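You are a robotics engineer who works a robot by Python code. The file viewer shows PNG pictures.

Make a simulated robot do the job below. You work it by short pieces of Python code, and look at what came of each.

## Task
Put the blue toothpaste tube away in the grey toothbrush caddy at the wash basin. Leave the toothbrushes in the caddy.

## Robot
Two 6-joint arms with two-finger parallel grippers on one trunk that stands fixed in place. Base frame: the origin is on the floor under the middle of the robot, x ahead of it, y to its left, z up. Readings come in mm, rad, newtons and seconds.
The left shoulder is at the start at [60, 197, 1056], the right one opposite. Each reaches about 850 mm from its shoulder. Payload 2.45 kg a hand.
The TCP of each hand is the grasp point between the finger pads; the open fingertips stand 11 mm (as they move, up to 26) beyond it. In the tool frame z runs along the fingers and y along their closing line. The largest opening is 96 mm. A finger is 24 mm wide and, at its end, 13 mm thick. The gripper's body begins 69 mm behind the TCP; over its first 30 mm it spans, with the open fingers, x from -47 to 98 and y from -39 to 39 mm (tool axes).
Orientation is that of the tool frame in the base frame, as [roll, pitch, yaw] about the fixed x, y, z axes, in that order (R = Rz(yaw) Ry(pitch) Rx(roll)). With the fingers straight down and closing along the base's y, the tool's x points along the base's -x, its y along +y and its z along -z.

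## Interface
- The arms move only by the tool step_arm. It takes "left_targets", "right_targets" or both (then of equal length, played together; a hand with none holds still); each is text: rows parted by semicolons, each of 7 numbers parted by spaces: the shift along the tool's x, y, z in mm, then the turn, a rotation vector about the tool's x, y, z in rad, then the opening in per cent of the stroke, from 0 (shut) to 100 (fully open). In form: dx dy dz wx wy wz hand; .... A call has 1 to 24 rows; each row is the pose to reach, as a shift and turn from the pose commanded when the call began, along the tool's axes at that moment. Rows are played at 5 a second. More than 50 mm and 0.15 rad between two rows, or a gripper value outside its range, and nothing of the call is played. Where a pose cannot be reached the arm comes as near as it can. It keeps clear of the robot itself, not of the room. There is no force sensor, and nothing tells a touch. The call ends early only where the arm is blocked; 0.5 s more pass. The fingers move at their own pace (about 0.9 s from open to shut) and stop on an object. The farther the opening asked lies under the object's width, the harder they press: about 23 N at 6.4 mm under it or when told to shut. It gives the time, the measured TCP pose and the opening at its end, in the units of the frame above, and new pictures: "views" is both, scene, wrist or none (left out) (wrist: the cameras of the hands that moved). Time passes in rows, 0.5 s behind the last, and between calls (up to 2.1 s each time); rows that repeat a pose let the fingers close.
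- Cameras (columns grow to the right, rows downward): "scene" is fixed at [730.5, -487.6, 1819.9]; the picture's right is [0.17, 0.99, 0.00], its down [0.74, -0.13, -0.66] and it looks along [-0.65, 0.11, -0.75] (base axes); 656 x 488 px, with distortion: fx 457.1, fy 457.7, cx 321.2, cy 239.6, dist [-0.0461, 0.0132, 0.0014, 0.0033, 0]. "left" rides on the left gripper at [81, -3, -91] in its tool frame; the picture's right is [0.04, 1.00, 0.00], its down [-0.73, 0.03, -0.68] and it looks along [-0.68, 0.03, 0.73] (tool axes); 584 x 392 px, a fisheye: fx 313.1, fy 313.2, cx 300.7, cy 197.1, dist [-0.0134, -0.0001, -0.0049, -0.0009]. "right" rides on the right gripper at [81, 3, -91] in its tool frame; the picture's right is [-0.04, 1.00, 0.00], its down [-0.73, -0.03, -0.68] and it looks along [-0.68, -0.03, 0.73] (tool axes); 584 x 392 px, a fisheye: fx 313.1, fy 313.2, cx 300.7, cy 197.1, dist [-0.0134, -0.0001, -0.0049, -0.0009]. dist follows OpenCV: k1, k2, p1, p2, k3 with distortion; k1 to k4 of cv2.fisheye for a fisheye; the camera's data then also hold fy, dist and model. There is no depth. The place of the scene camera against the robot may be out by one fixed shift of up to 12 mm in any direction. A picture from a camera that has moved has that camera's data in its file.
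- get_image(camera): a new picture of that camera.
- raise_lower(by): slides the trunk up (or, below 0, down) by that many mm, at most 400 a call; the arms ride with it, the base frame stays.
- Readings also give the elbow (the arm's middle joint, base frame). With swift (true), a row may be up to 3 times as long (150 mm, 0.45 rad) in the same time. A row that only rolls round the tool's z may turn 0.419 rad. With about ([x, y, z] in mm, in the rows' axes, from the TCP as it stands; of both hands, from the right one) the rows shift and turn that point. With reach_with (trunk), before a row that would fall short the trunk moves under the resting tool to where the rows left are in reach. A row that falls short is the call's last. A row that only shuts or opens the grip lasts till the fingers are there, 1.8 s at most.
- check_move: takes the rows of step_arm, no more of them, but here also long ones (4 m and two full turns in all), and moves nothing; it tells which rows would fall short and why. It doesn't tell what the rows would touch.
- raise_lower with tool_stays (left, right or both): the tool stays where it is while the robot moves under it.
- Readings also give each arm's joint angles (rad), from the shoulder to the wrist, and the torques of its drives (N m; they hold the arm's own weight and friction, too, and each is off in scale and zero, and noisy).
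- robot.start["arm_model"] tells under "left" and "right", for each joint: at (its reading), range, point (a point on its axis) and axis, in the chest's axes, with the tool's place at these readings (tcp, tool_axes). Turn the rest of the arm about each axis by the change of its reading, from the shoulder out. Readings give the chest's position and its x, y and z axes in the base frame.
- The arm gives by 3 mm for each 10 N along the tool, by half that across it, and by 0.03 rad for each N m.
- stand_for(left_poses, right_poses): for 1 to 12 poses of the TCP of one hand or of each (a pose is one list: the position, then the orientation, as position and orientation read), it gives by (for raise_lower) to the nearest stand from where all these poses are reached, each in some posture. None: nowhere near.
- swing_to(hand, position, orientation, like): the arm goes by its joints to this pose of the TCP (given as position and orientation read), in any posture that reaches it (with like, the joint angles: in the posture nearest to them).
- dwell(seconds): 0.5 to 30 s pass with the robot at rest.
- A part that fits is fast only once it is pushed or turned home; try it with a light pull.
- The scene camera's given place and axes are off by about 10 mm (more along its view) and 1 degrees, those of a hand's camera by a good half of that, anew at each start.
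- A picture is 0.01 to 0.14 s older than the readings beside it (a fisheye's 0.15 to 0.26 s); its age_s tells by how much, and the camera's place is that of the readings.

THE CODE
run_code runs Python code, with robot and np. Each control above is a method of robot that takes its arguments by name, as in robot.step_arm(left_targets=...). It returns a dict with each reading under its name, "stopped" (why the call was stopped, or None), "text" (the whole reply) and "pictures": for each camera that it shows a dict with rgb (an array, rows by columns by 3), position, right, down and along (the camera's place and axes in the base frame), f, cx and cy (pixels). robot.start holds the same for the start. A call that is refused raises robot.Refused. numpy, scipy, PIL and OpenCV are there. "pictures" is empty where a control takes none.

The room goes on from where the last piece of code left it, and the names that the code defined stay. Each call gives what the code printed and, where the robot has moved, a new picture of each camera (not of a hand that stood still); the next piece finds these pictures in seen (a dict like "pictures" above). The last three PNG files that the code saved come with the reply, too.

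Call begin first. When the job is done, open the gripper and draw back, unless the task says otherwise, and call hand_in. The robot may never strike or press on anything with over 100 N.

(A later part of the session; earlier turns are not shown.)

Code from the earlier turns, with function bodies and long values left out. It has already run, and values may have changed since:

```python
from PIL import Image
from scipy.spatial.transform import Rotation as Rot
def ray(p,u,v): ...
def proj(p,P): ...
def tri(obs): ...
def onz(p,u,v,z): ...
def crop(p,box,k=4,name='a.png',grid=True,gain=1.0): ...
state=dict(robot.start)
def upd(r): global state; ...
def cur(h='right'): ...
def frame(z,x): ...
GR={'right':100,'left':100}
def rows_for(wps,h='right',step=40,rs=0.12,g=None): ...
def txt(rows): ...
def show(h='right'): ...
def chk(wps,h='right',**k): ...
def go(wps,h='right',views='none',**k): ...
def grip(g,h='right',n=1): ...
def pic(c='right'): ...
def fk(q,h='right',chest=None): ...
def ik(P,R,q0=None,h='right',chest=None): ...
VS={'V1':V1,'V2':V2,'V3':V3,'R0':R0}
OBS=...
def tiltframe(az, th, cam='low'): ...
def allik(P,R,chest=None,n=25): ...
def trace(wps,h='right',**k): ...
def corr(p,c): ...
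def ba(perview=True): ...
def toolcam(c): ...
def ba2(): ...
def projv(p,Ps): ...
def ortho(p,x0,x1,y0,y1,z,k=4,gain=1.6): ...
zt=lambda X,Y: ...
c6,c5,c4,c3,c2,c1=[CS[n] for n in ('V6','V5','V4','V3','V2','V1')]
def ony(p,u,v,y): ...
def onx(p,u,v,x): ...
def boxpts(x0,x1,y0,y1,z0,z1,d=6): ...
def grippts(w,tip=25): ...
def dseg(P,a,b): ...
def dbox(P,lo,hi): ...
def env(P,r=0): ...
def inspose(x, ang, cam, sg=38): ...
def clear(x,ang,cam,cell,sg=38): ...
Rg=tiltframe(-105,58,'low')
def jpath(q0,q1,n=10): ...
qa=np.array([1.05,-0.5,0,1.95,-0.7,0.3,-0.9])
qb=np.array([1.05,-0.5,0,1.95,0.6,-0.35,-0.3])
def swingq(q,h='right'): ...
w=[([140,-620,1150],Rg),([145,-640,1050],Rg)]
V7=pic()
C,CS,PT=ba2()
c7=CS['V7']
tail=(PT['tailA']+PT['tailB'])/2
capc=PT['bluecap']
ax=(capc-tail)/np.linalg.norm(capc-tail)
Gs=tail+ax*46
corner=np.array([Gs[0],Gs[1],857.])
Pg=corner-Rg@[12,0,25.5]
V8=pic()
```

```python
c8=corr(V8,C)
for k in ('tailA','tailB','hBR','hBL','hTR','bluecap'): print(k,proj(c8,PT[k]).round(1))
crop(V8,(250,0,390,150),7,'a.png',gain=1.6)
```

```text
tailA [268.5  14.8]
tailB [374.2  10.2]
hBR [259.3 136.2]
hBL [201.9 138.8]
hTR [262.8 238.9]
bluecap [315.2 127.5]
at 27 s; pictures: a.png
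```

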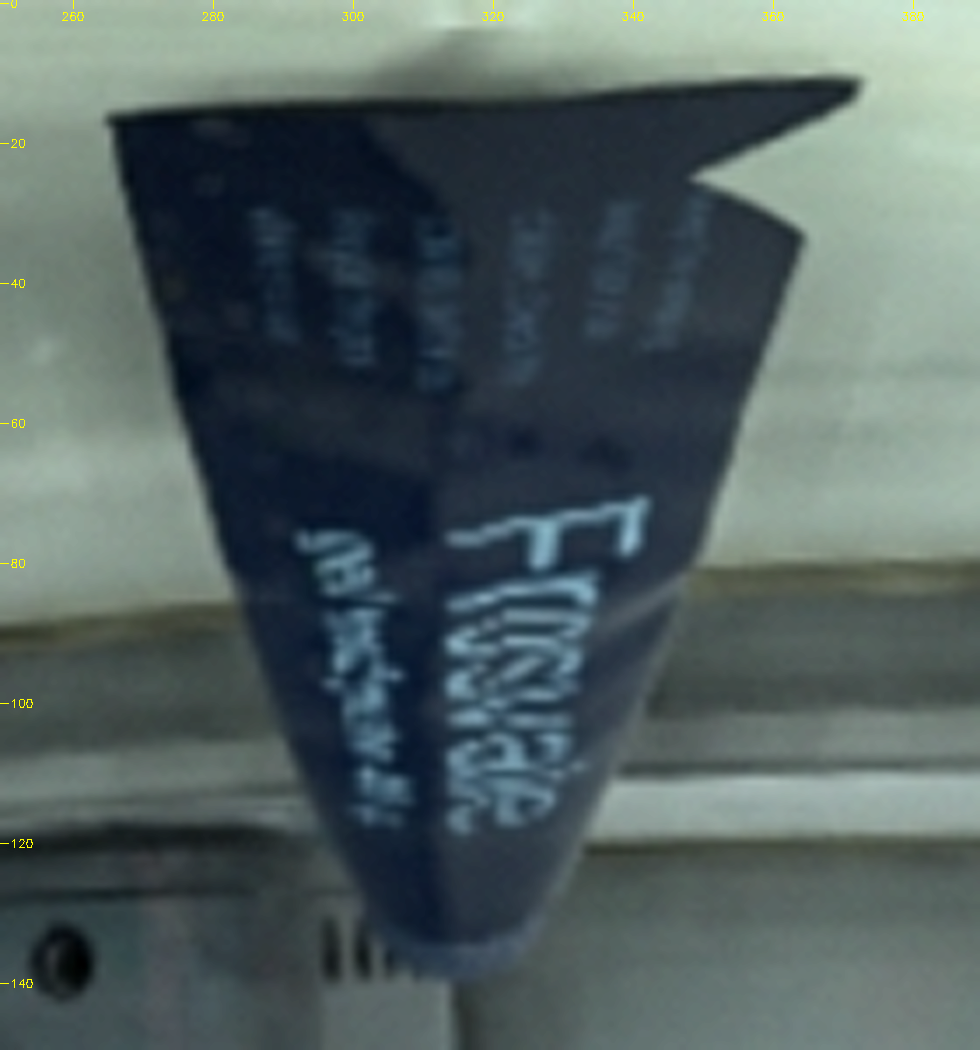

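```python
VS['V8']=V8
OBS['tailA'].append(('V8',265.5,16.3));OBS['tailB'].append(('V8',372.3,11.5));OBS['hBR'].append(('V8',258.5,136.8));OBS['hBL'].append(('V8',201.7,140.7));OBS['hTR'].append(('V8',262,239.3))
OBS['notch']=[('V8',348,25),('V3',337.7,98.5),('V4',326.8,51.3),('V6',367.5,321.5)]
OBS['wide']=[('V8',364.5,33.3),('V3',342.3,106.5),('V4',329.8,58.3),('V6',358.8,319.8)]
OBS['Ftop']=[('V8',341.5,71.2),('V3',329.7,133.7),('V4',321.5,76.8)]
C,CS,PT=ba2()
tail=(PT['tailA']+PT['tailB'])/2;capc=PT['bluecap'];ax=(capc-tail)/np.linalg.norm(capc-tail)
for k in ('notch','wide','Ftop'):
    d=PT[k]-tail;lat=np.cross([0,0,1],ax);lat/=np.linalg.norm(lat);print(k,round(d@ax,1),round(d@lat,1),round(d@np.cross(ax,lat),1))
Gs=tail+ax*46;corner=np.array([Gs[0],Gs[1],857.5]);Pg=corner-Rg@[12,0,25.5];print(Pg)
r=go([(Pg+[0,0,12],Rg)],step=15);upd(robot.dwell(seconds=0.5));show();V9=pic()
crop(V9,(170,60,450,300),4,'a.png',gain=1.5)
```

```text
c [-5.16910e+00 -1.00967e+01 -3.83900e+00 -6.50000e-03  6.30000e-03
  6.00000e-04] [[-0.9, -0.5], [-0.6, -1.1], [-0.8, -0.4], [-1.5, -0.4]]
tailA [ 157.7 -622.4  855.8] [0.2, 0.4, 0.2, 0.4, 0.6, 0.3, 0.2]
tailB [ 190.1 -631.7  854.3] [0.4, 0.1, 0.3, 0.4, 0.8, 0.2, 0.1]
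hTR [  96.2 -750.7  974.1] [0.4, 0.3, 0.1, 0.1, 0.1, 0.2]
hTL [  43.7 -751.1  974.1] [0.3, 0.2, 0.3, 0.3, 0.1]
hBR [  96.5 -754.8  893.8] [0.2, 0.4, 0.1, 0.3, 0.1]
hBL [  43.8 -754.8  893.8] [0.4, 0.2, 0.1, 0.1, 0.3]
basincorner [  85.7 -748.4  859.5] [0.3, 0.4, 0.2, 0.5, 0.2]
recesscorner [ -11.6 -751.1  876.6] [0.7, 0.9, 0.2, 0.3]
orangecap [ 238.2 -732.8  873.3] [0.2, 0.1, 0.2, 0.2, 0.3, 0.4, 0.2]
redcap [ 233.8 -847.4  890.5] [0.6, 0.3, 0.2, 0.1, 0.1]
whitecap [ 258.9 -803.9  897.5] [0.5, 0.5, 0.3, 0.4, 0.3]
drain [ 279.  -577.3  706.7] [0.6, 0.2, 0.5, 0.2, 0.1]
bluecap [ 143.1 -742.6  890. ] [0.2, 0.7, 0.6, 0.4, 0.0, 0.2]
notch [ 181.5 -635.3  857.4] [0.1, 0.3, 0.2, 0.3]
wide [ 186.2 -645.4  857.3] [0.3, 1.0, 0.2, 0.9]
Ftop [ 173.7 -669.5  866.5] [0.0, 0.1, 0.3]
notch 6.5 9.5 0.5
wide 14.6 16.6 -2.0
Ftop 42.6 10.7 -0.6
[ 166.4809398  -654.93892885  881.18951839]
t 28.2 stop None P [ 167.6 -655.3  892.9] x [ 0.142  0.512 -0.847] z [-0.219 -0.819 -0.531] w 55.8
  q [1.056, 0.394, 0.0, 2.307, 0.867, -1.044, -0.244] tq [-1.61, -11.72, 0.12, -2.38, -0.24, -1.18, -0.01] elb [139.3, -428.4, 1286.8] chest [0.9, 1.8, 1054.5]
t 28.7 stop None P [ 167.6 -655.2  892.8] x [ 0.14   0.51  -0.848] z [-0.221 -0.819 -0.529] w 55.8
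  q [1.056, 0.394, 0.0, 2.307, 0.867, -1.042, -0.244] tq [-1.71, -12.27, 0.11, -2.14, -0.15, -1.09, -0.09] elb [138.6, -427.5, 1285.3] chest [0.9, 1.7, 1054.5]
at 29 s; pictures: scene, right, a.png
```

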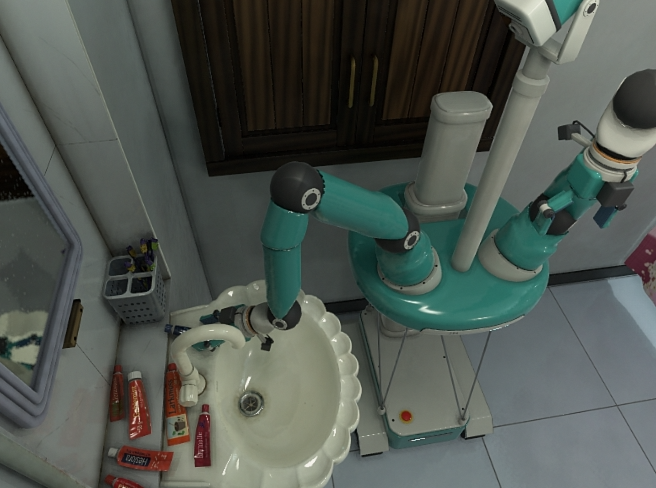

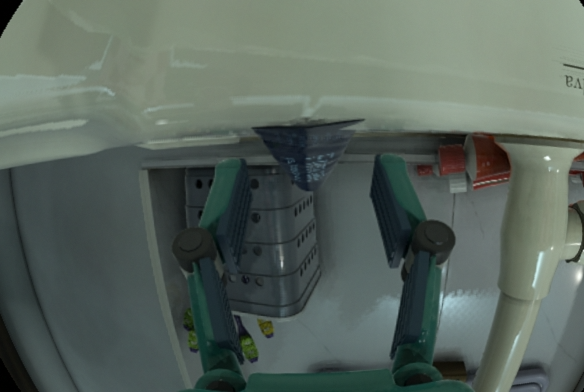

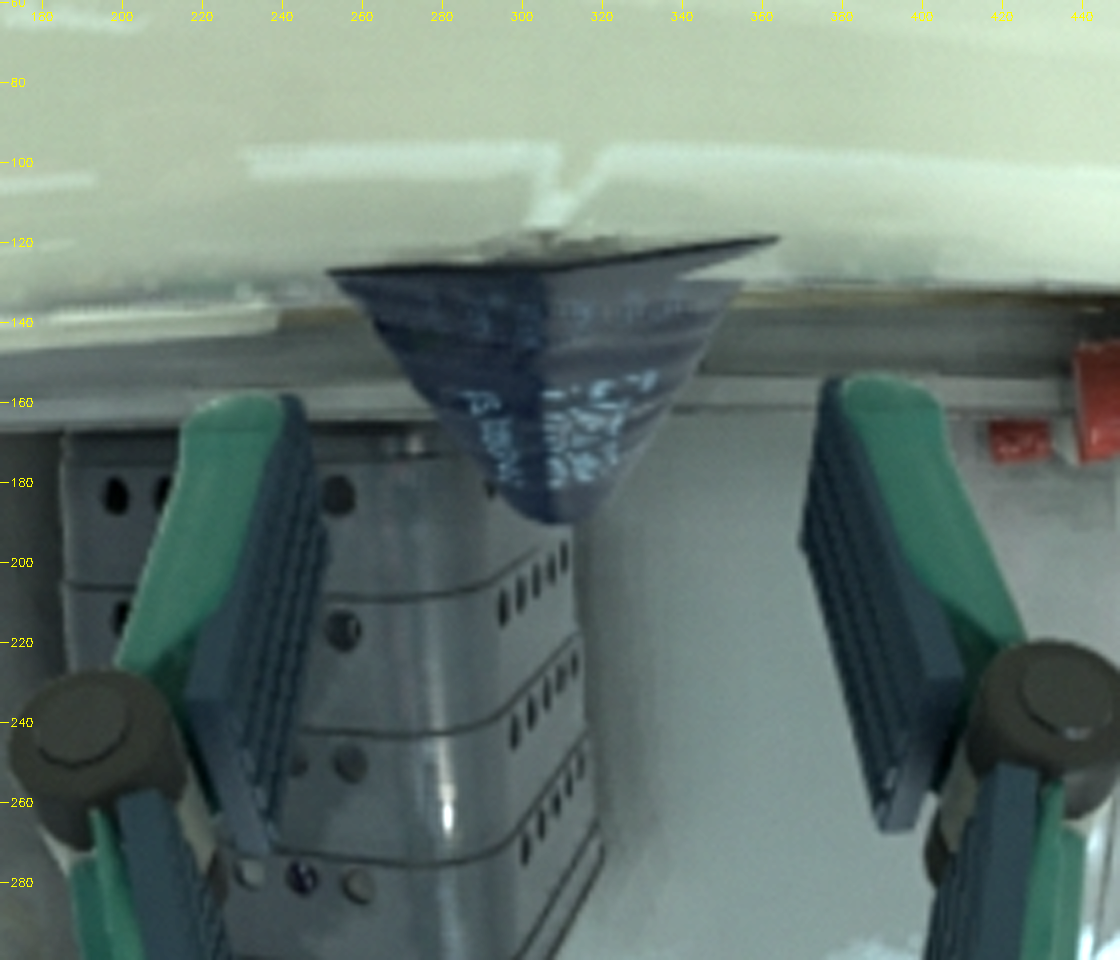

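```python
Pg2=Pg+np.array([-0.7,-1.0,-0.7])
r=go([(Pg2,Rg)],step=6);upd(robot.dwell(seconds=0.5));show();V10=pic()
crop(V10,(170,100,450,300),4,'a.png',gain=1.5)
```

```text
t 29.5 stop None P [ 167.4 -654.7  882.6] x [ 0.139  0.508 -0.85 ] z [-0.221 -0.821 -0.527] w 55.8
  q [1.065, 0.429, 0.0, 2.3, 0.845, -1.063, -0.218] tq [-0.88, -10.08, 0.15, -1.45, 0.07, -0.57, 0.07] elb [141.0, -438.6, 1280.2] chest [1.0, 2.2, 1054.7]
t 30.0 stop None P [ 167.3 -654.7  882.5] x [ 0.138  0.507 -0.851] z [-0.221 -0.822 -0.525] w 55.8
  q [1.065, 0.431, 0.0, 2.3, 0.845, -1.065, -0.218] tq [-1.02, -10.52, 0.16, -1.29, 0.07, -0.46, -0.01] elb [146.3, -438.6, 1278.3] chest [0.9, 2.1, 1054.6]
at 30 s; pictures: scene, right, a.png
```

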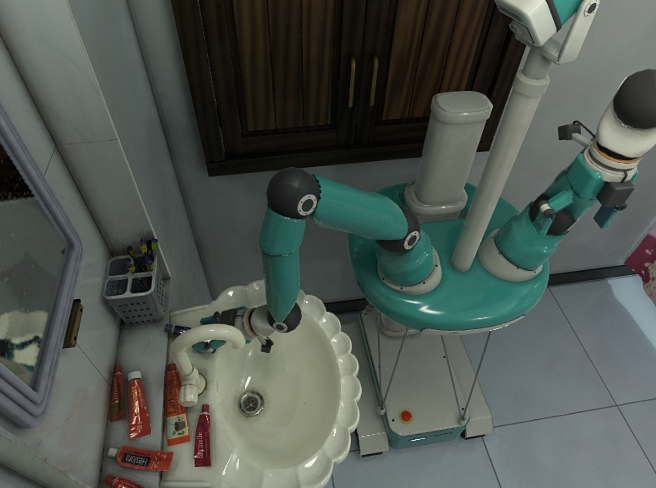

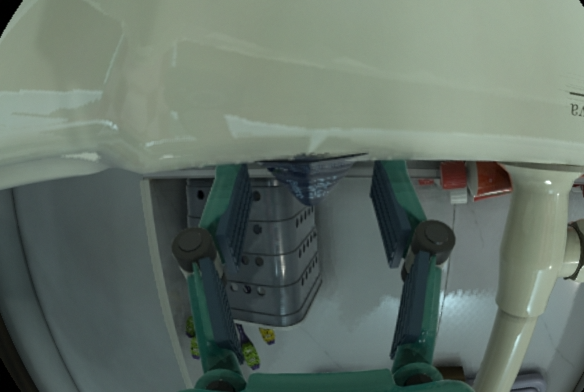

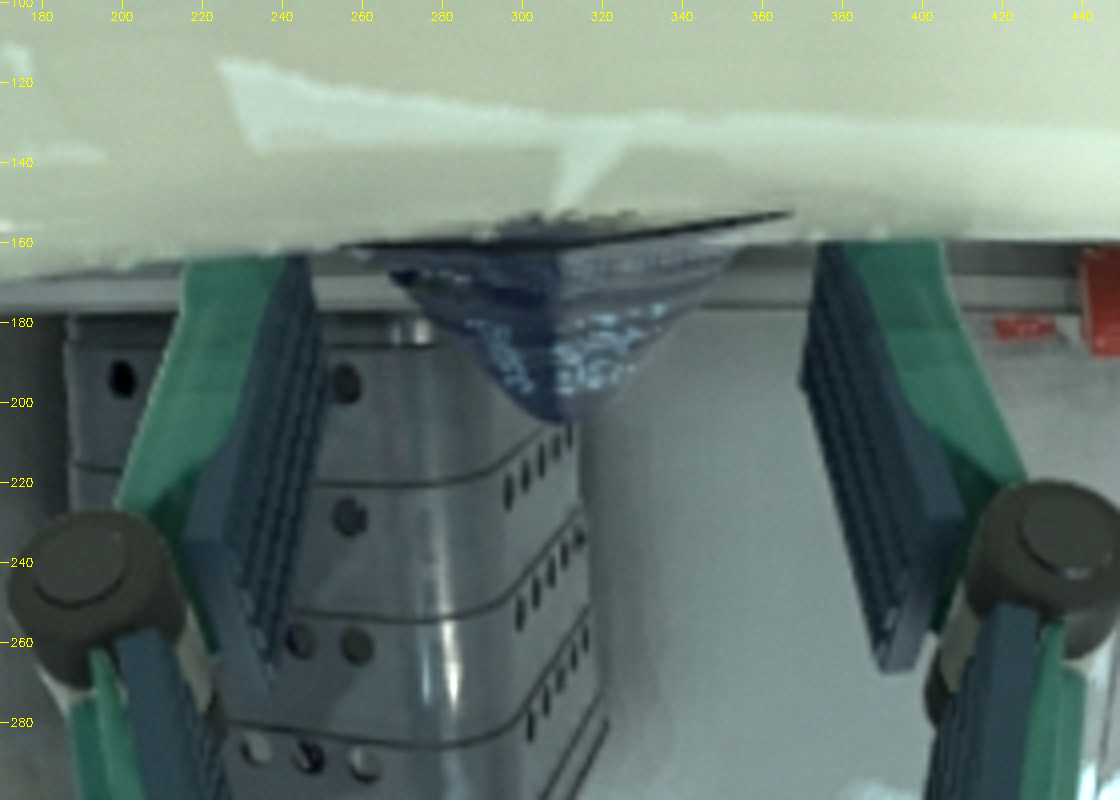

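```python
def rel(d,g=None,n=1,h='right',extra=0):
    P,R=cur(h);g=GR[h] if g is None else g
    rows=[list(R.T@(np.array(d,float)*i/n))+[0,0,0,g] for i in range(1,n+1)];rows+=[rows[-1]]*extra
    r=upd(robot.step_arm(**{h+'_targets':txt(rows)}));GR[h]=g;show(h);return r
rel([0,0,3.2]);rel([-0.8,-3,0]);grip(42)
r=upd(robot.step_arm(right_targets=txt([[0]*6+[g] for g in (36,32,28,24,22,22,22)])));GR['right']=22;show()
V11=pic();crop(V11,(170,100,450,300),4,'a.png',gain=1.5)
```

```text
t 30.4 stop None P [ 167.7 -654.8  882.7] x [ 0.139  0.512 -0.848] z [-0.22  -0.819 -0.53 ] w 55.8
  q [1.063, 0.426, 0.0, 2.3, 0.85, -1.058, -0.223] tq [-1.49, -12.37, 0.01, -1.75, -0.09, -1.03, -0.09] elb [140.0, -436.1, 1279.3] chest [0.9, 1.6, 1054.4]
t 31.1 stop None P [ 165.3 -658.2  883.5] x [ 0.139  0.511 -0.848] z [-0.218 -0.82  -0.529] w 55.8
  q [1.07, 0.422, 0.0, 2.295, 0.845, -1.049, -0.227] tq [-1.06, -12.52, 0.06, -2.23, -0.09, -1.03, -0.08] elb [142.6, -435.4, 1276.3] chest [0.9, 1.7, 1054.5]
t 31.8 stop None P [ 164.8 -658.1  883.6] x [ 0.132  0.512 -0.848] z [-0.221 -0.819 -0.529] w 39.9
  q [1.07, 0.424, 0.0, 2.293, 0.85, -1.052, -0.236] tq [-1.22, -11.97, 0.09, -1.95, -0.08, -0.98, -0.08] elb [141.2, -438.0, 1280.5] chest [0.9, 1.7, 1054.5]
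t 34.3 stop None P [ 164.8 -657.7  883.8] x [ 0.134  0.516 -0.846] z [-0.218 -0.818 -0.533] w 32.9
  q [1.073, 0.419, 0.0, 2.297, 0.84, -1.045, -0.232] tq [-1.13, -11.19, 0.02, -1.69, -0.03, -0.89, -0.07] elb [143.5, -434.3, 1279.2] chest [0.9, 1.8, 1054.5]
at 34 s; pictures: scene, right, a.png
```

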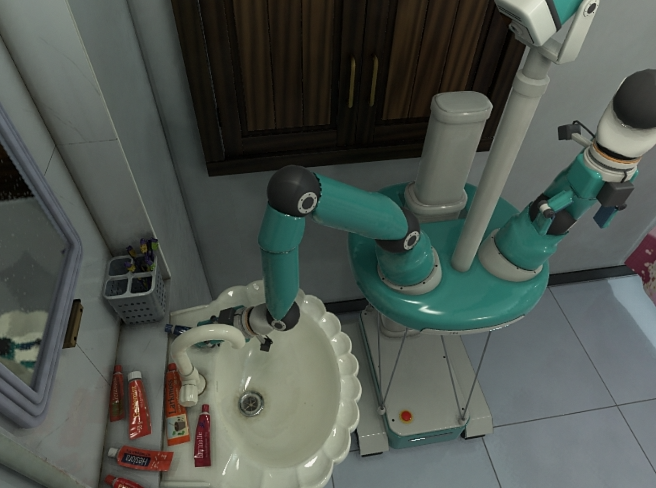

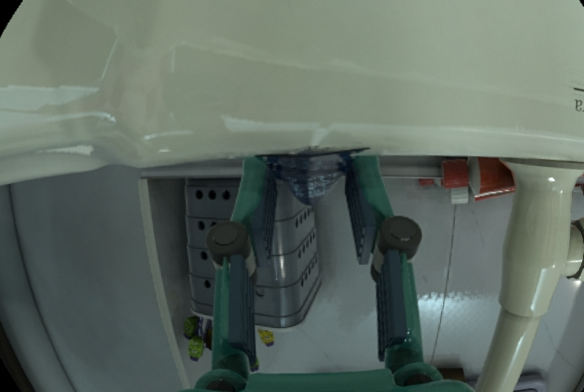

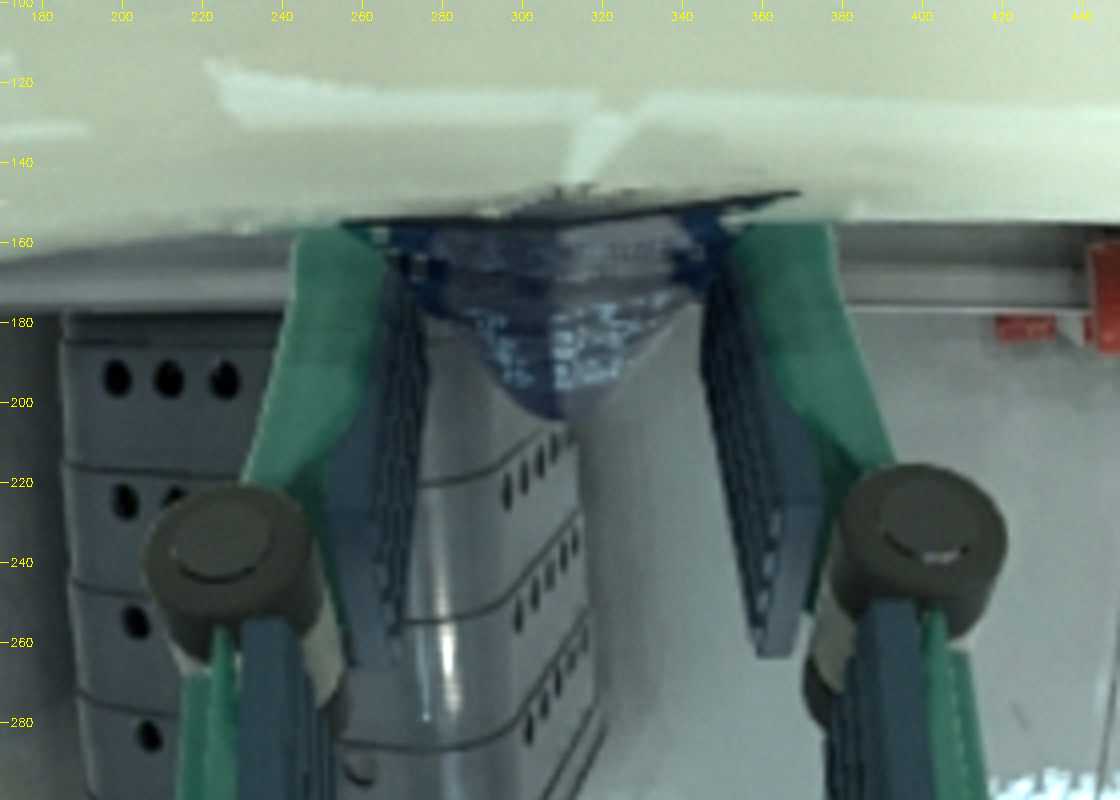

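```python
Pgr,Rgr=cur()
rel([0,1,10],n=3);rel([-1,14,22],n=3);upd(robot.dwell(seconds=0.5))
V12=pic();crop(V12,(170,60,450,300),4,'a.png',gain=1.5)
crop(pic('scene'),(140,270,300,380),6,'b.png',gain=1.4)
```

```text
t 35.3 stop None P [ 164.1 -655.9  893.8] x [ 0.134  0.517 -0.845] z [-0.218 -0.817 -0.534] w 32.9
  q [1.066, 0.387, 0.0, 2.307, 0.857, -1.031, -0.255] tq [-1.31, -12.04, 0.01, -2.6, -0.12, -1.12, -0.08] elb [136.7, -428.9, 1287.3] chest [0.9, 1.7, 1054.5]
t 36.3 stop None P [ 165.  -642.2  917.5] x [ 0.133  0.516 -0.846] z [-0.216 -0.818 -0.533] w 32.9
  q [1.031, 0.307, 0.0, 2.361, 0.906, -1.026, -0.29] tq [-1.64, -11.08, 0.17, -2.65, -0.18, -1.12, -0.07] elb [130.0, -409.7, 1306.4] chest [0.9, 1.8, 1054.5]
at 37 s; pictures: scene, right, a.png, b.png
```

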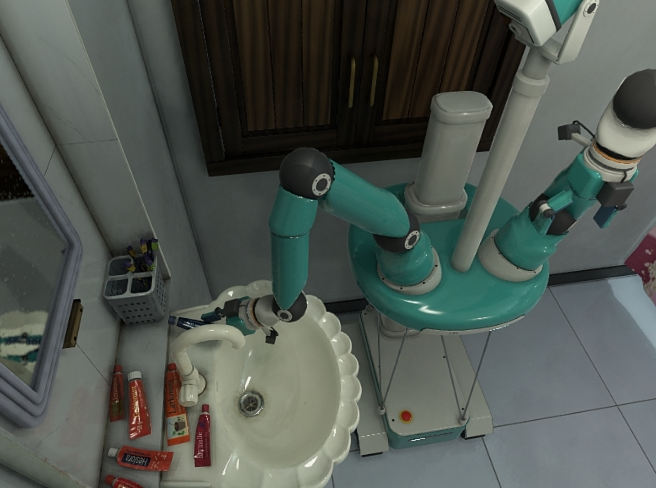

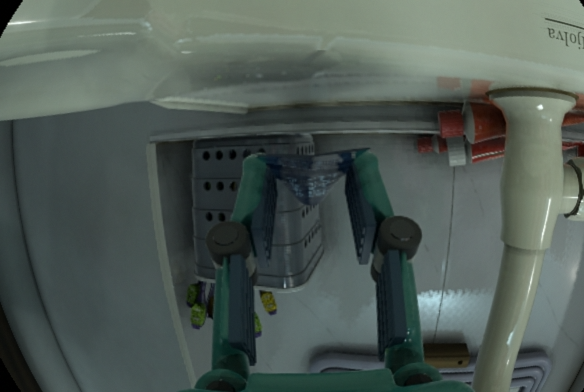

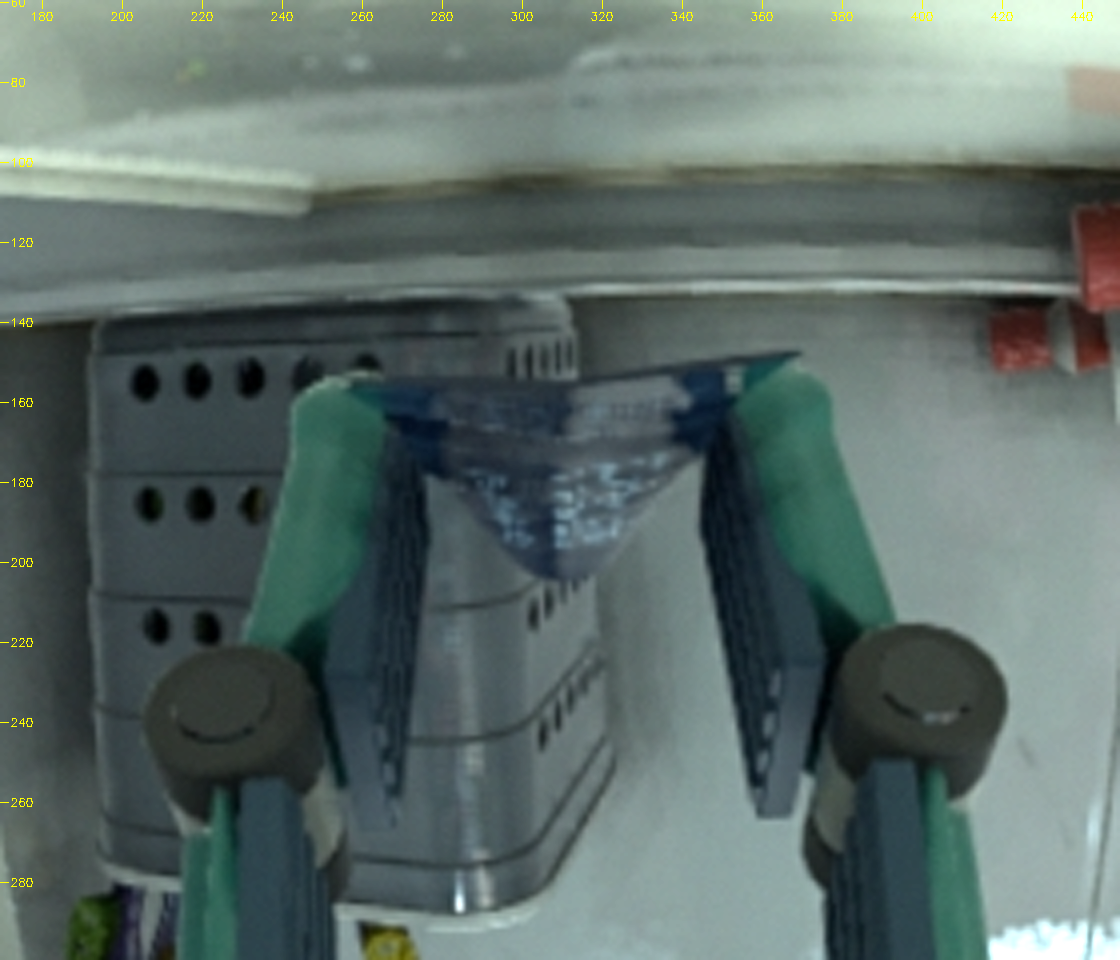

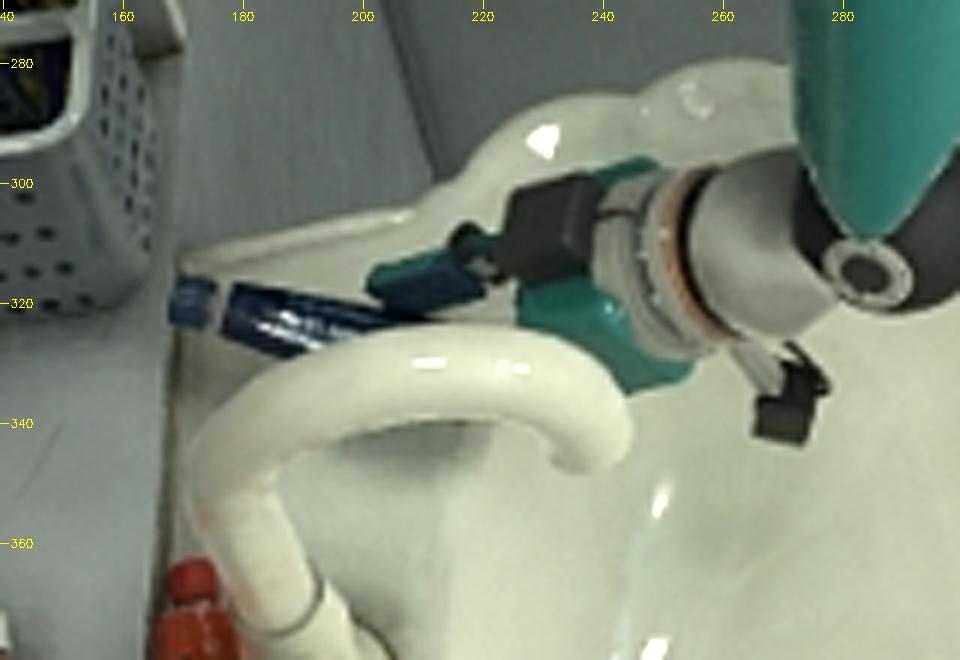

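```python
tail_t=Rgr.T@(tail-Pgr);cap_t=Rgr.T@(capc-Pgr);tail_t[1]=0.3;cap_t[1]=-1.0
a_t=(cap_t-tail_t)/np.linalg.norm(cap_t-tail_t);end_t=cap_t+8*a_t
print(tail_t.round(1),cap_t.round(1),a_t.round(3),np.linalg.norm(end_t-tail_t))
ss=np.linspace(0,133,15);n_t=np.cross([0,1,0],a_t);n_t/=np.linalg.norm(n_t)
wid=np.interp(ss,[0,40,110,133],[17,16.5,10,9]);th=np.interp(ss,[0,40,110,133],[2,7,10,9])
TT=np.vstack([tail_t+np.outer(ss,a_t)+np.outer(wid*np.cos(u),[0,1,0])+np.outer(th*np.sin(u),n_t) for u in np.linspace(0,2*np.pi,12,endpoint=False)])
def insR(az,lf=0,ls=0):
    h=np.array([np.cos(np.radians(az)),np.sin(np.radians(az)),0]);l=np.cross([0,0,1],h)
    a=np.array([0,0,-1.])+np.tan(np.radians(lf))*h+np.tan(np.radians(ls))*l;a/=np.linalg.norm(a)
    n=h-a*(h@a);n/=np.linalg.norm(n)
    nt=np.array([0,0,1.])-a_t*a_t[2];nt/=np.linalg.norm(nt)
    return np.column_stack([a,n,np.cross(a,n)])@np.column_stack([a_t,nt,np.cross(a_t,nt)]).T
def insP(R,xy,depth):
    a=R@a_t;E=np.array([xy[0],xy[1],1010])+a*depth/(-a[2]);return E-R@end_t
def clr(P,R,w=36,k=6):
    W=grippts(w)@R.T+P;d=env(W);d['rim']=dbox(W,(12,-858,800),(128,-747,1010)).min()
    for kk,v in env(np.array([P-R[:,2]*t for t in (160,190,222)]),45).items(): d['wr_'+kk]=v
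    for kk,v in env(TT@R.T+P).items(): d['t_'+kk]=v
    return {kk:round(float(v),1) for kk,v in sorted(d.items(),key=lambda t:t[1])[:k]}
for az in (-165,-172,-180):
  for lf in (0,4):
    Ri=insR(az,lf);Pi=insP(Ri,(105,-777),60)
    q,e=ik(Pi,Ri,[1.2,.7,0,.7,2,-1.5,1.6],chest=[.9,1.7,1105])
    print(az,lf,Pi.round(),clr(Pi,Ri,42),q.round(2),round(e,1))
r=go([([150,-632,960],None),([140,-622,1060],None),([145,-620,1190],None)],step=22)
```

```text
[ 41.4   0.3 -11.8] [-51.9  -1.   70.9] [-0.749 -0.01   0.663] 132.63877238625963
-165 0 [ 123. -772. 1044.] {'grn': 4.0, 'rim': 8.0, 't_yel': 13.7, 't_grn': 14.4, 'yel': 19.2, 'mirror': 32.7} [ 1.13  0.67  0.    0.95  2.16 -1.48  1.97] 0.0
-165 4 [ 125. -771. 1042.] {'grn': 5.6, 'rim': 7.2, 't_grn': 16.4, 't_yel': 16.7, 'yel': 20.7, 'tap': 30.3} [ 1.11  0.69  0.    0.95  2.09 -1.51  2.  ] 0.0
-172 0 [ 123. -774. 1044.] {'grn': 7.7, 'rim': 8.0, 't_yel': 12.7, 't_grn': 15.4, 'yel': 16.6, 'mirror': 28.9} [ 1.14  0.78  0.    0.71  2.2  -1.63  1.94] 0.0
-172 4 [ 126. -774. 1042.] {'rim': 7.2, 'grn': 9.3, 't_yel': 15.7, 't_grn': 17.5, 'yel': 18.1, 'mirror': 30.9} [ 1.12  0.82  0.    0.69  2.13 -1.66  1.96] 0.0
-180 0 [ 124. -777. 1044.] {'rim': 8.0, 'grn': 11.6, 't_yel': 11.7, 'wr_mirror': 13.3, 'yel': 13.6, 't_grn': 16.6} [ 1.15  1.01  0.    0.23  2.19 -1.86  1.82] 4.3
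-180 4 [ 126. -777. 1042.] {'rim': 7.2, 'grn': 13.2, 'wr_mirror': 13.3, 't_yel': 14.6, 'yel': 15.2, 'mirror': 18.9} [ 1.14  1.03  0.    0.23  2.12 -1.87  1.82] 6.3
t 40.1 stop None P [ 142.9 -619.5 1190.3] x [ 0.133  0.516 -0.846] z [-0.216 -0.818 -0.533] w 32.9
  q [0.819, -0.393, 0.0, 2.093, 1.752, -0.962, -1.48] tq [-0.62, -5.17, 0.07, -6.16, -0.8, -0.32, -0.02] elb [-4.1, -242.9, 1383.0] chest [0.7, 1.7, 1054.5]
at 40 s; pictures: scene, right
```

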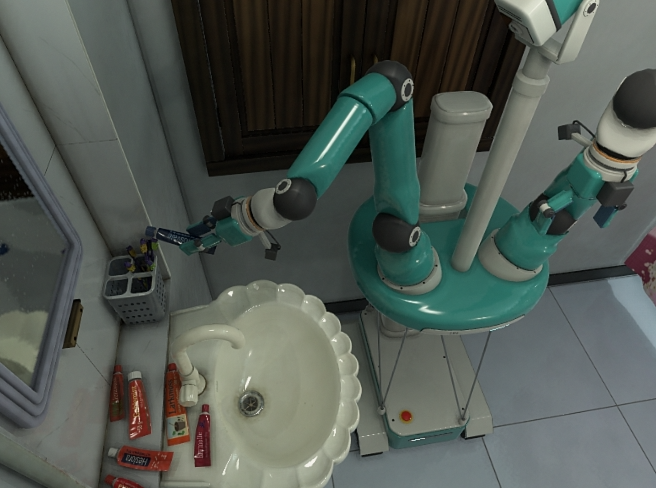

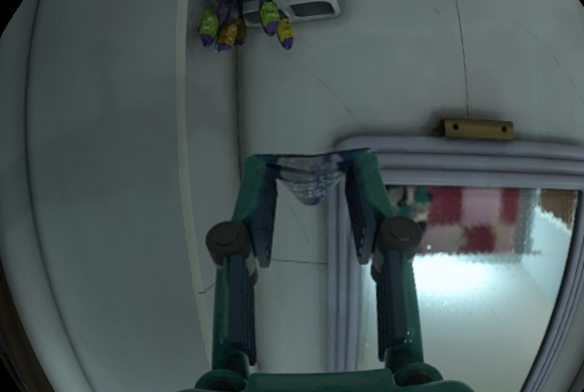

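```python
upd(robot.raise_lower(by=52));show()
Ri=insR(-172,3);PB=np.array([165,-680,1215.])
q0=np.array(state['right_joint angles']);qB,e=ik(PB,Ri,[1.,.3,0,1.2,2,-1.5,1.8]);print(qB.round(2),e)
P0,R0c=cur();wps=[]
for t in np.linspace(0,1,9)[1:]:
    P,R,pts=fk(q0+(qB-q0)*t);P=P0+(PB-P0)*t;wps.append((P,R));print(P.round(),(P+R@end_t).round(),clr(P,R,33,3))
wps[-1]=(PB,Ri)
print(len(rows_for(wps,rs=0.10)));trace(wps,rs=0.3)
```

```text
t 41.3 stop None P [ 144.1 -619.6 1241.5] x [ 0.133  0.516 -0.846] z [-0.218 -0.818 -0.533] w 32.9
  q [0.817, -0.393, 0.0, 2.087, 1.756, -0.967, -1.485] tq [-0.59, -6.18, -0.01, -6.31, -0.68, -0.3, -0.09] elb [-4.8, -244.0, 1433.2] chest [1.6, 0.0, 1103.4]
[ 0.9   0.43  0.    0.9   2.11 -1.94  1.92] 8.465378547283921e-13
[ 147. -627. 1238.] [  88. -703. 1242.] {'t_side': 103.2, 'tap': 119.1, 't_mirror': 126.2}
[ 149. -635. 1235.] [  68. -685. 1226.] {'t_side': 97.9, 'tap': 107.5, 't_tap': 136.5}
[ 152. -642. 1232.] [  63. -664. 1205.] {'t_side': 104.8, 'tap': 119.7, 't_tap': 135.2}
[ 155. -650. 1228.] [  71. -647. 1182.] {'t_side': 121.1, 'tap': 131.3, 'mirror': 134.5}
[ 157. -657. 1225.] [  89. -640. 1160.] {'mirror': 113.7, 'tap': 128.0, 't_grn': 130.5}
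[ 160. -665. 1222.] [ 111. -645. 1141.] {'mirror': 97.4, 'tap': 117.4, 't_grn': 118.1}
[ 162. -672. 1218.] [ 131. -661. 1129.] {'mirror': 103.5, 't_grn': 105.3, 'tap': 120.5}
[ 165. -680. 1215.] [ 142. -684. 1122.] {'t_grn': 92.9, 't_oth': 116.5, 't_tap': 117.7}
42
[ 145. -623. 1240.] [ 0.79 -0.35  0.    2.06  1.75 -1.05 -1.22] 0.0 elb [   4. -256. 1432.] wr [ 207. -446. 1357.] cam [ 202. -517. 1221.]
[ 147. -627. 1238.] [ 0.77 -0.3   0.    2.01  1.77 -1.13 -0.98] 0.0 elb [  15. -268. 1431.] wr [ 220. -455. 1357.] cam [ 225. -534. 1225.]
[ 148. -631. 1237.] [ 0.76 -0.25  0.    1.97  1.78 -1.2  -0.73] 0.0 elb [  26. -280. 1429.] wr [ 234. -464. 1355.] cam [ 243. -555. 1231.]
[ 149. -635. 1235.] [ 0.76 -0.2   0.    1.91  1.81 -1.26 -0.5 ] 0.0 elb [  38. -292. 1427.] wr [ 246. -476. 1355.] cam [ 256. -577. 1240.]
[ 151. -638. 1233.] [ 0.76 -0.15  0.    1.86  1.83 -1.32 -0.27] 0.0 elb [  50. -303. 1424.] wr [ 259. -487. 1353.] cam [ 265. -600. 1249.]
[ 152. -642. 1232.] [ 0.76 -0.1   0.    1.79  1.86 -1.37 -0.05] 0.0 elb [  62. -313. 1421.] wr [ 270. -500. 1354.] cam [ 268. -623. 1261.]
[ 153. -646. 1230.] [ 0.77 -0.05  0.    1.73  1.88 -1.43  0.17] 0.0 elb [  74. -324. 1416.] wr [ 281. -513. 1353.] cam [ 267. -644. 1273.]
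[ 155. -650. 1228.] [ 0.78 -0.    0.    1.66  1.92 -1.48  0.38] 0.0 elb [  85. -334. 1411.] wr [ 290. -528. 1354.] cam [ 261. -662. 1286.]
[ 156. -654. 1227.] [ 0.79  0.05  0.    1.59  1.94 -1.54  0.59] 0.0 elb [  97. -345. 1405.] wr [ 300. -542. 1353.] cam [ 253. -677. 1297.]
[ 157. -657. 1225.] [ 0.8   0.09  0.    1.5   1.97 -1.58  0.79] 0.0 elb [ 108. -355. 1398.] wr [ 307. -557. 1354.] cam [ 241. -688. 1308.]
[ 158. -661. 1223.] [ 0.81  0.15  0.    1.42  2.   -1.64  1.  ] 0.0 elb [ 119. -366. 1390.] wr [ 315. -573. 1353.] cam [ 228. -695. 1317.]
[ 160. -665. 1222.] [ 0.83  0.2   0.    1.33  2.03 -1.69  1.19] 0.0 elb [ 129. -377. 1382.] wr [ 321. -589. 1354.] cam [ 215. -697. 1325.]
[ 161. -669. 1220.] [ 0.84  0.25  0.    1.24  2.05 -1.75  1.38] 0.0 elb [ 139. -388. 1371.] wr [ 327. -605. 1353.] cam [ 204. -696. 1331.]
[ 162. -672. 1218.] [ 0.86  0.31  0.    1.14  2.08 -1.81  1.57] 0.0 elb [ 149. -399. 1360.] wr [ 330. -622. 1354.] cam [ 194. -691. 1334.]
[ 164. -676. 1217.] [ 0.88  0.37  0.    1.03  2.09 -1.87  1.75] 0.0 elb [ 159. -411. 1346.] wr [ 335. -639. 1353.] cam [ 189. -684. 1336.]
[ 165. -680. 1215.] [ 0.9   0.43  0.    0.9   2.11 -1.94  1.92] 0.0 elb [ 169. -423. 1330.] wr [ 337. -656. 1353.] cam [ 185. -675. 1335.]
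at 41 s; pictures: scene, right, left
```

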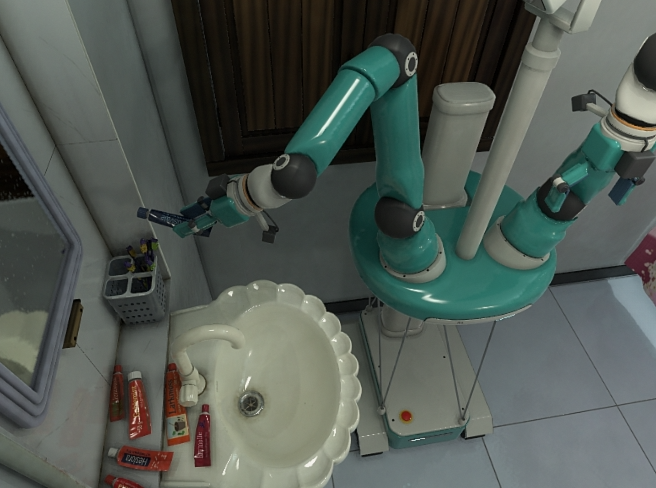

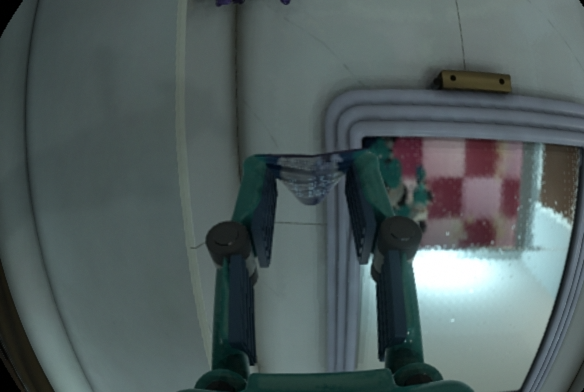

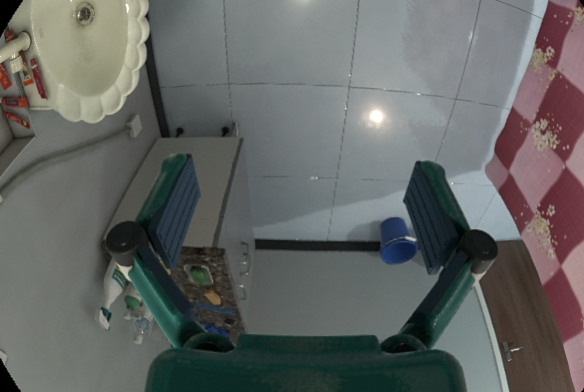

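```python
PB=np.array([165,-690,1185.])
wps=[(P0+(PB-P0)*t,w[1]) for t,w in zip(np.linspace(0,1,9)[1:],wps)]
print([min(clr(P,R,33,1).values()) for P,R in wps])
r=go(wps[:4],rs=0.11);r=go(wps[4:],rs=0.11);upd(robot.dwell(seconds=0.5));show()
V13=pic();crop(V13,(170,20,450,300),4,'a.png',gain=1.6)
```

```text
[102.5, 96.4, 102.0, 117.3, 107.5, 89.9, 84.6, 70.4]
t 45.8 stop None P [ 153.8 -655.4 1213.8] x [ 0.65  -0.759  0.038] z [-0.612 -0.552 -0.566] w 32.9
  q [0.796, 0.016, 0.0, 1.672, 1.909, -1.449, 0.405] tq [-1.47, -9.92, 0.12, -5.39, -0.87, -0.42, -0.06] elb [89.6, -338.3, 1411.2] chest [1.4, 0.3, 1103.5]
t 50.3 stop None P [ 166.4 -693.3 1183.9] x [-0.621 -0.098  0.778] z [-0.771 -0.103 -0.629] w 32.9
  q [0.927, 0.48, 0.0, 0.906, 2.133, -1.887, 1.963] tq [-2.11, -15.02, 0.15, -5.33, -0.66, -0.61, -0.08] elb [173.7, -435.0, 1317.0] chest [1.4, 0.0, 1103.5]
t 50.8 stop None P [ 166.4 -693.3 1183.8] x [-0.62  -0.099  0.778] z [-0.771 -0.105 -0.628] w 32.9
  q [0.927, 0.48, 0.0, 0.908, 2.133, -1.885, 1.962] tq [-2.19, -15.37, -0.02, -5.0, -0.72, -0.53, -0.05] elb [173.7, -435.0, 1317.0] chest [1.5, 0.1, 1103.5]
at 51 s; pictures: scene, right, a.png
```

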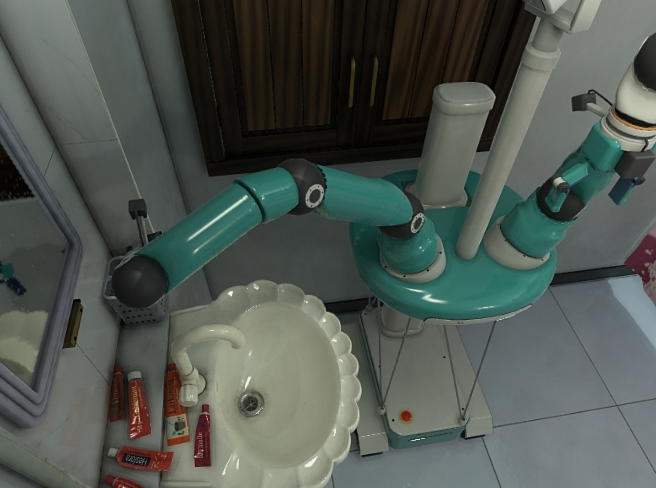

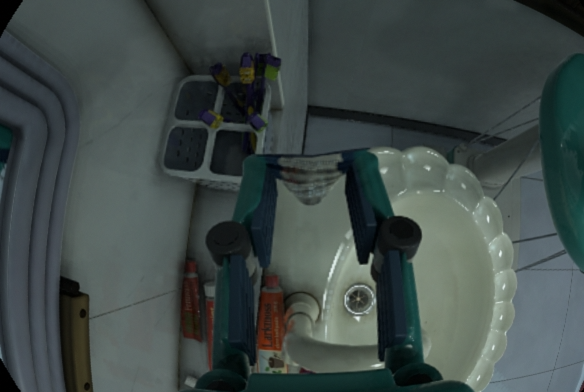

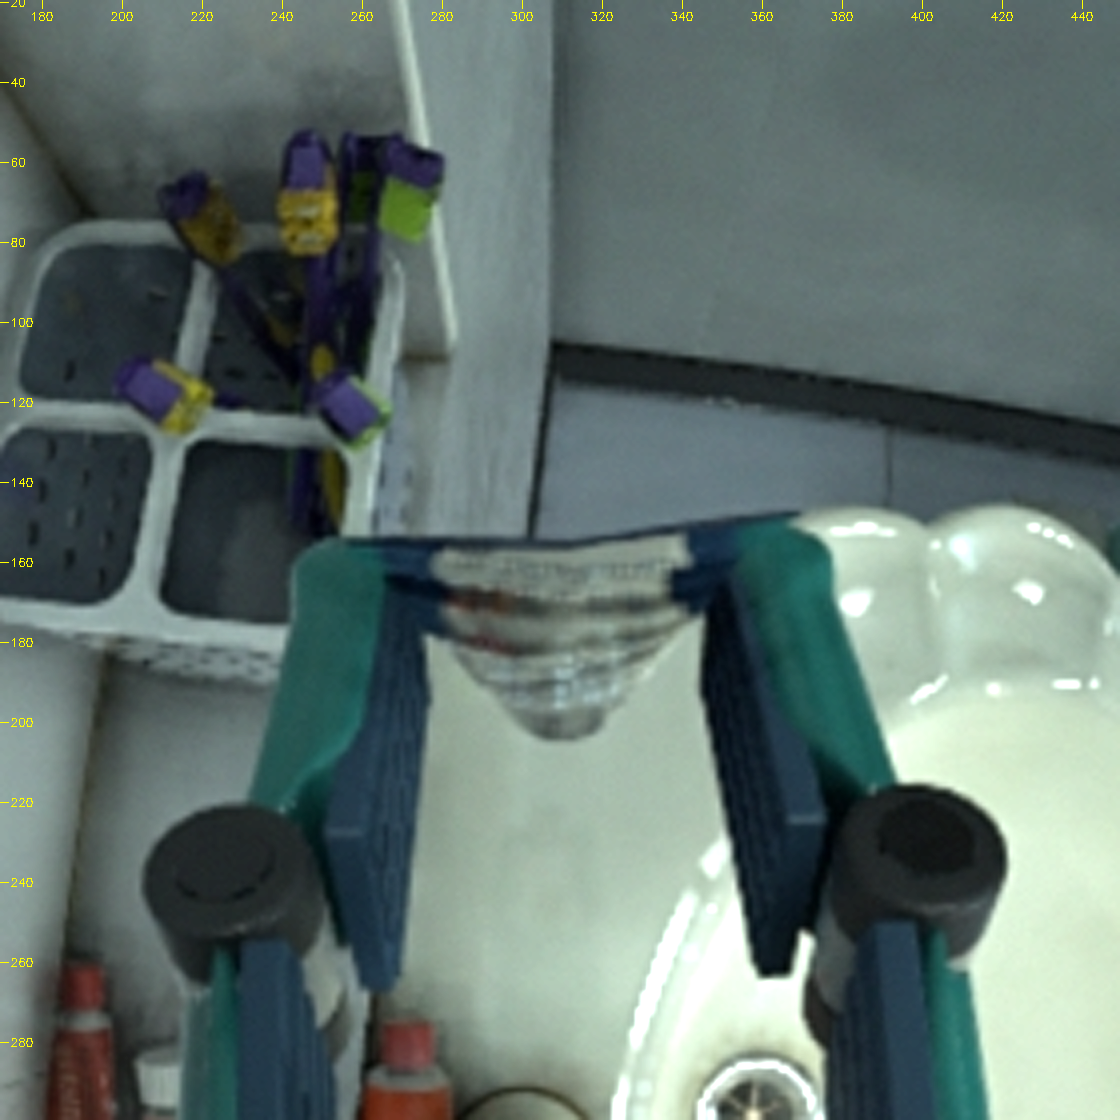

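```python
c13=corr(V13,C)
for z in (940,910,885): print(z,onz(c13,246,153,z),onz(c13,253,148,z),onz(CS['V5'],292,118,z),onz(CS['V6'],311,202,z),onz(CS['V6'],331,211,z),onz(CS['V6'],318,186,z))
Image.fromarray(ortho(c13,0,150,-880,-730,1010)).save('b.png')
XY=np.array([106,-779.])
Pp=insP(Ri,XY,-25);print(Pp,clr(Pp,Ri,33))
w=[(Pp+[25,30,8],Ri),(Pp+[8,0,0],Ri)]
trace(w);chk(w)
```

```text
940 [  80.1 -777.9  940. ] [  72.9 -770.1  940. ] [  72.1 -777.9  940. ] [  94.9 -784.   940. ] [  91.4 -761.9  940. ] [  77.2 -787.   940. ]
910 [  72.2 -784.8  910. ] [  64.3 -776.4  910. ] [  66.6 -785.1  910. ] [  93.2 -784.9  910. ] [  89.3 -760.7  910. ] [  73.9 -788.2  910. ]
885 [  65.5 -790.5  885. ] [  57.2 -781.5  885. ] [  62.  -791.1  885. ] [  91.7 -785.6  885. ] [  87.6 -759.7  885. ] [  71.  -789.1  885. ]
[ 130.52269402 -775.27469551 1127.77708807] {'t_yel': 12.2, 't_grn': 22.5, 'mirror': 22.6, 'wr_mirror': 32.1, 't_mirror': 40.3, 'grn': 47.3}
[ 161. -719. 1160.] [ 0.98  0.58  0.    0.79  2.13 -1.85  1.92] 0.0 elb [ 180. -452. 1290.] wr [ 332. -696. 1298.] cam [ 181. -715. 1280.]
[ 156. -745. 1136.] [ 1.02  0.69  0.    0.63  2.11 -1.84  1.85] 0.0 elb [ 187. -471. 1255.] wr [ 327. -721. 1274.] cam [ 176. -741. 1256.]
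[ 139. -775. 1128.] [ 1.08  0.89  0.    0.23  2.07 -1.88  1.64] 3.0 elb [ 195. -494. 1191.] wr [ 309. -747. 1265.] cam [ 159. -771. 1248.]
every row is in reach
at 51 s; pictures: scene, b.png
```

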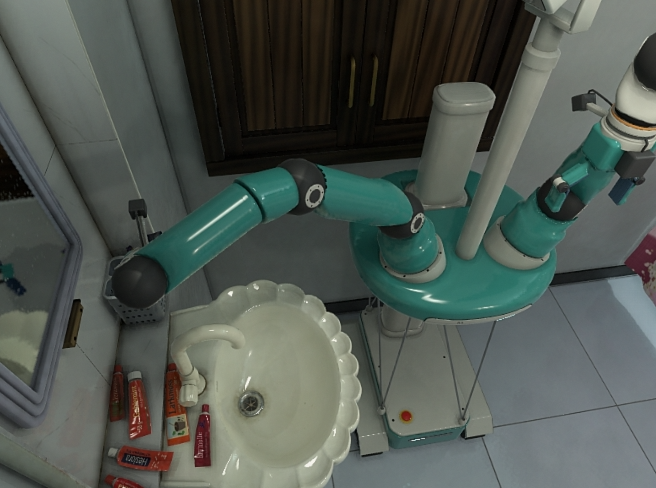

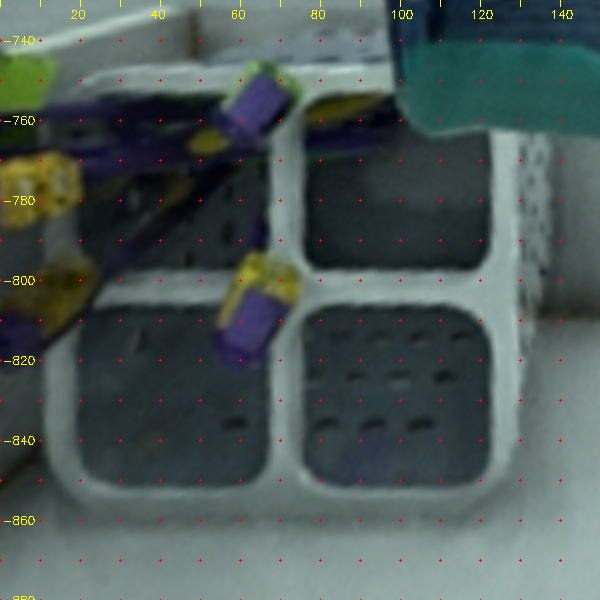

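```python
Ri2=insR(-165,2);XY=np.array([107,-778.])
Pp=insP(Ri2,XY,-18);print(Pp,clr(Pp,Ri2,33))
w=[(Pp+[22,25,12],Ri2),(Pp+[12,0,4],Ri2)]
trace(w)
r=go(w,step=15);upd(robot.dwell(seconds=0.5));show()
P,R=cur();print('cap end',(P+R@end_t).round(1),'axis',(R@a_t).round(3))
V14=pic();crop(V14,(200,60,420,270),5,'a.png',gain=1.6)
crop(pic('scene'),(80,200,220,340),7,'b.png',gain=1.5)
```

```text
[ 128.660043   -771.91031671 1121.17295498] {'t_yel': 12.7, 't_grn': 21.2, 'mirror': 27.1, 'grn': 39.0, 't_mirror': 42.0, 'yel': 46.6}
[ 159. -720. 1158.] [ 0.98  0.52  0.    0.9   2.13 -1.78  1.92] 0.0 elb [ 172. -444. 1305.] wr [ 327. -686. 1299.] cam [ 177. -715. 1279.]
[ 151. -747. 1133.] [ 1.02  0.57  0.    0.89  2.12 -1.67  1.88] 0.0 elb [ 170. -455. 1291.] wr [ 316. -703. 1274.] cam [ 168. -740. 1254.]
[ 141. -772. 1125.] [ 1.07  0.66  0.    0.71  2.12 -1.68  1.79] 0.0 elb [ 174. -472. 1263.] wr [ 306. -728. 1266.] cam [ 158. -765. 1246.]
t 52.9 stop None P [ 140.2 -767.7 1126.1] x [-0.613 -0.178  0.769] z [-0.743 -0.2   -0.639] w 32.9
  q [1.065, 0.639, 0.0, 0.749, 2.122, -1.674, 1.806] tq [-2.5, -17.24, 0.13, -5.33, -0.88, -0.32, -0.01] elb [170.2, -467.0, 1274.2] chest [1.5, 0.1, 1103.5]
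t 53.4 stop None P [ 137.9 -769.3 1126.8] x [-0.613 -0.178  0.769] z [-0.743 -0.201 -0.639] w 32.9
  q [1.066, 0.637, 0.0, 0.752, 2.122, -1.67, 1.808] tq [-2.11, -16.99, -0.03, -5.58, -0.81, -0.38, -0.04] elb [170.4, -470.4, 1271.7] chest [1.5, 0.2, 1103.5]
cap end [ 117.2 -775.4 1033.6] axis [-0.03  -0.01  -0.999]
at 53 s; pictures: scene, right, a.png, b.png
```

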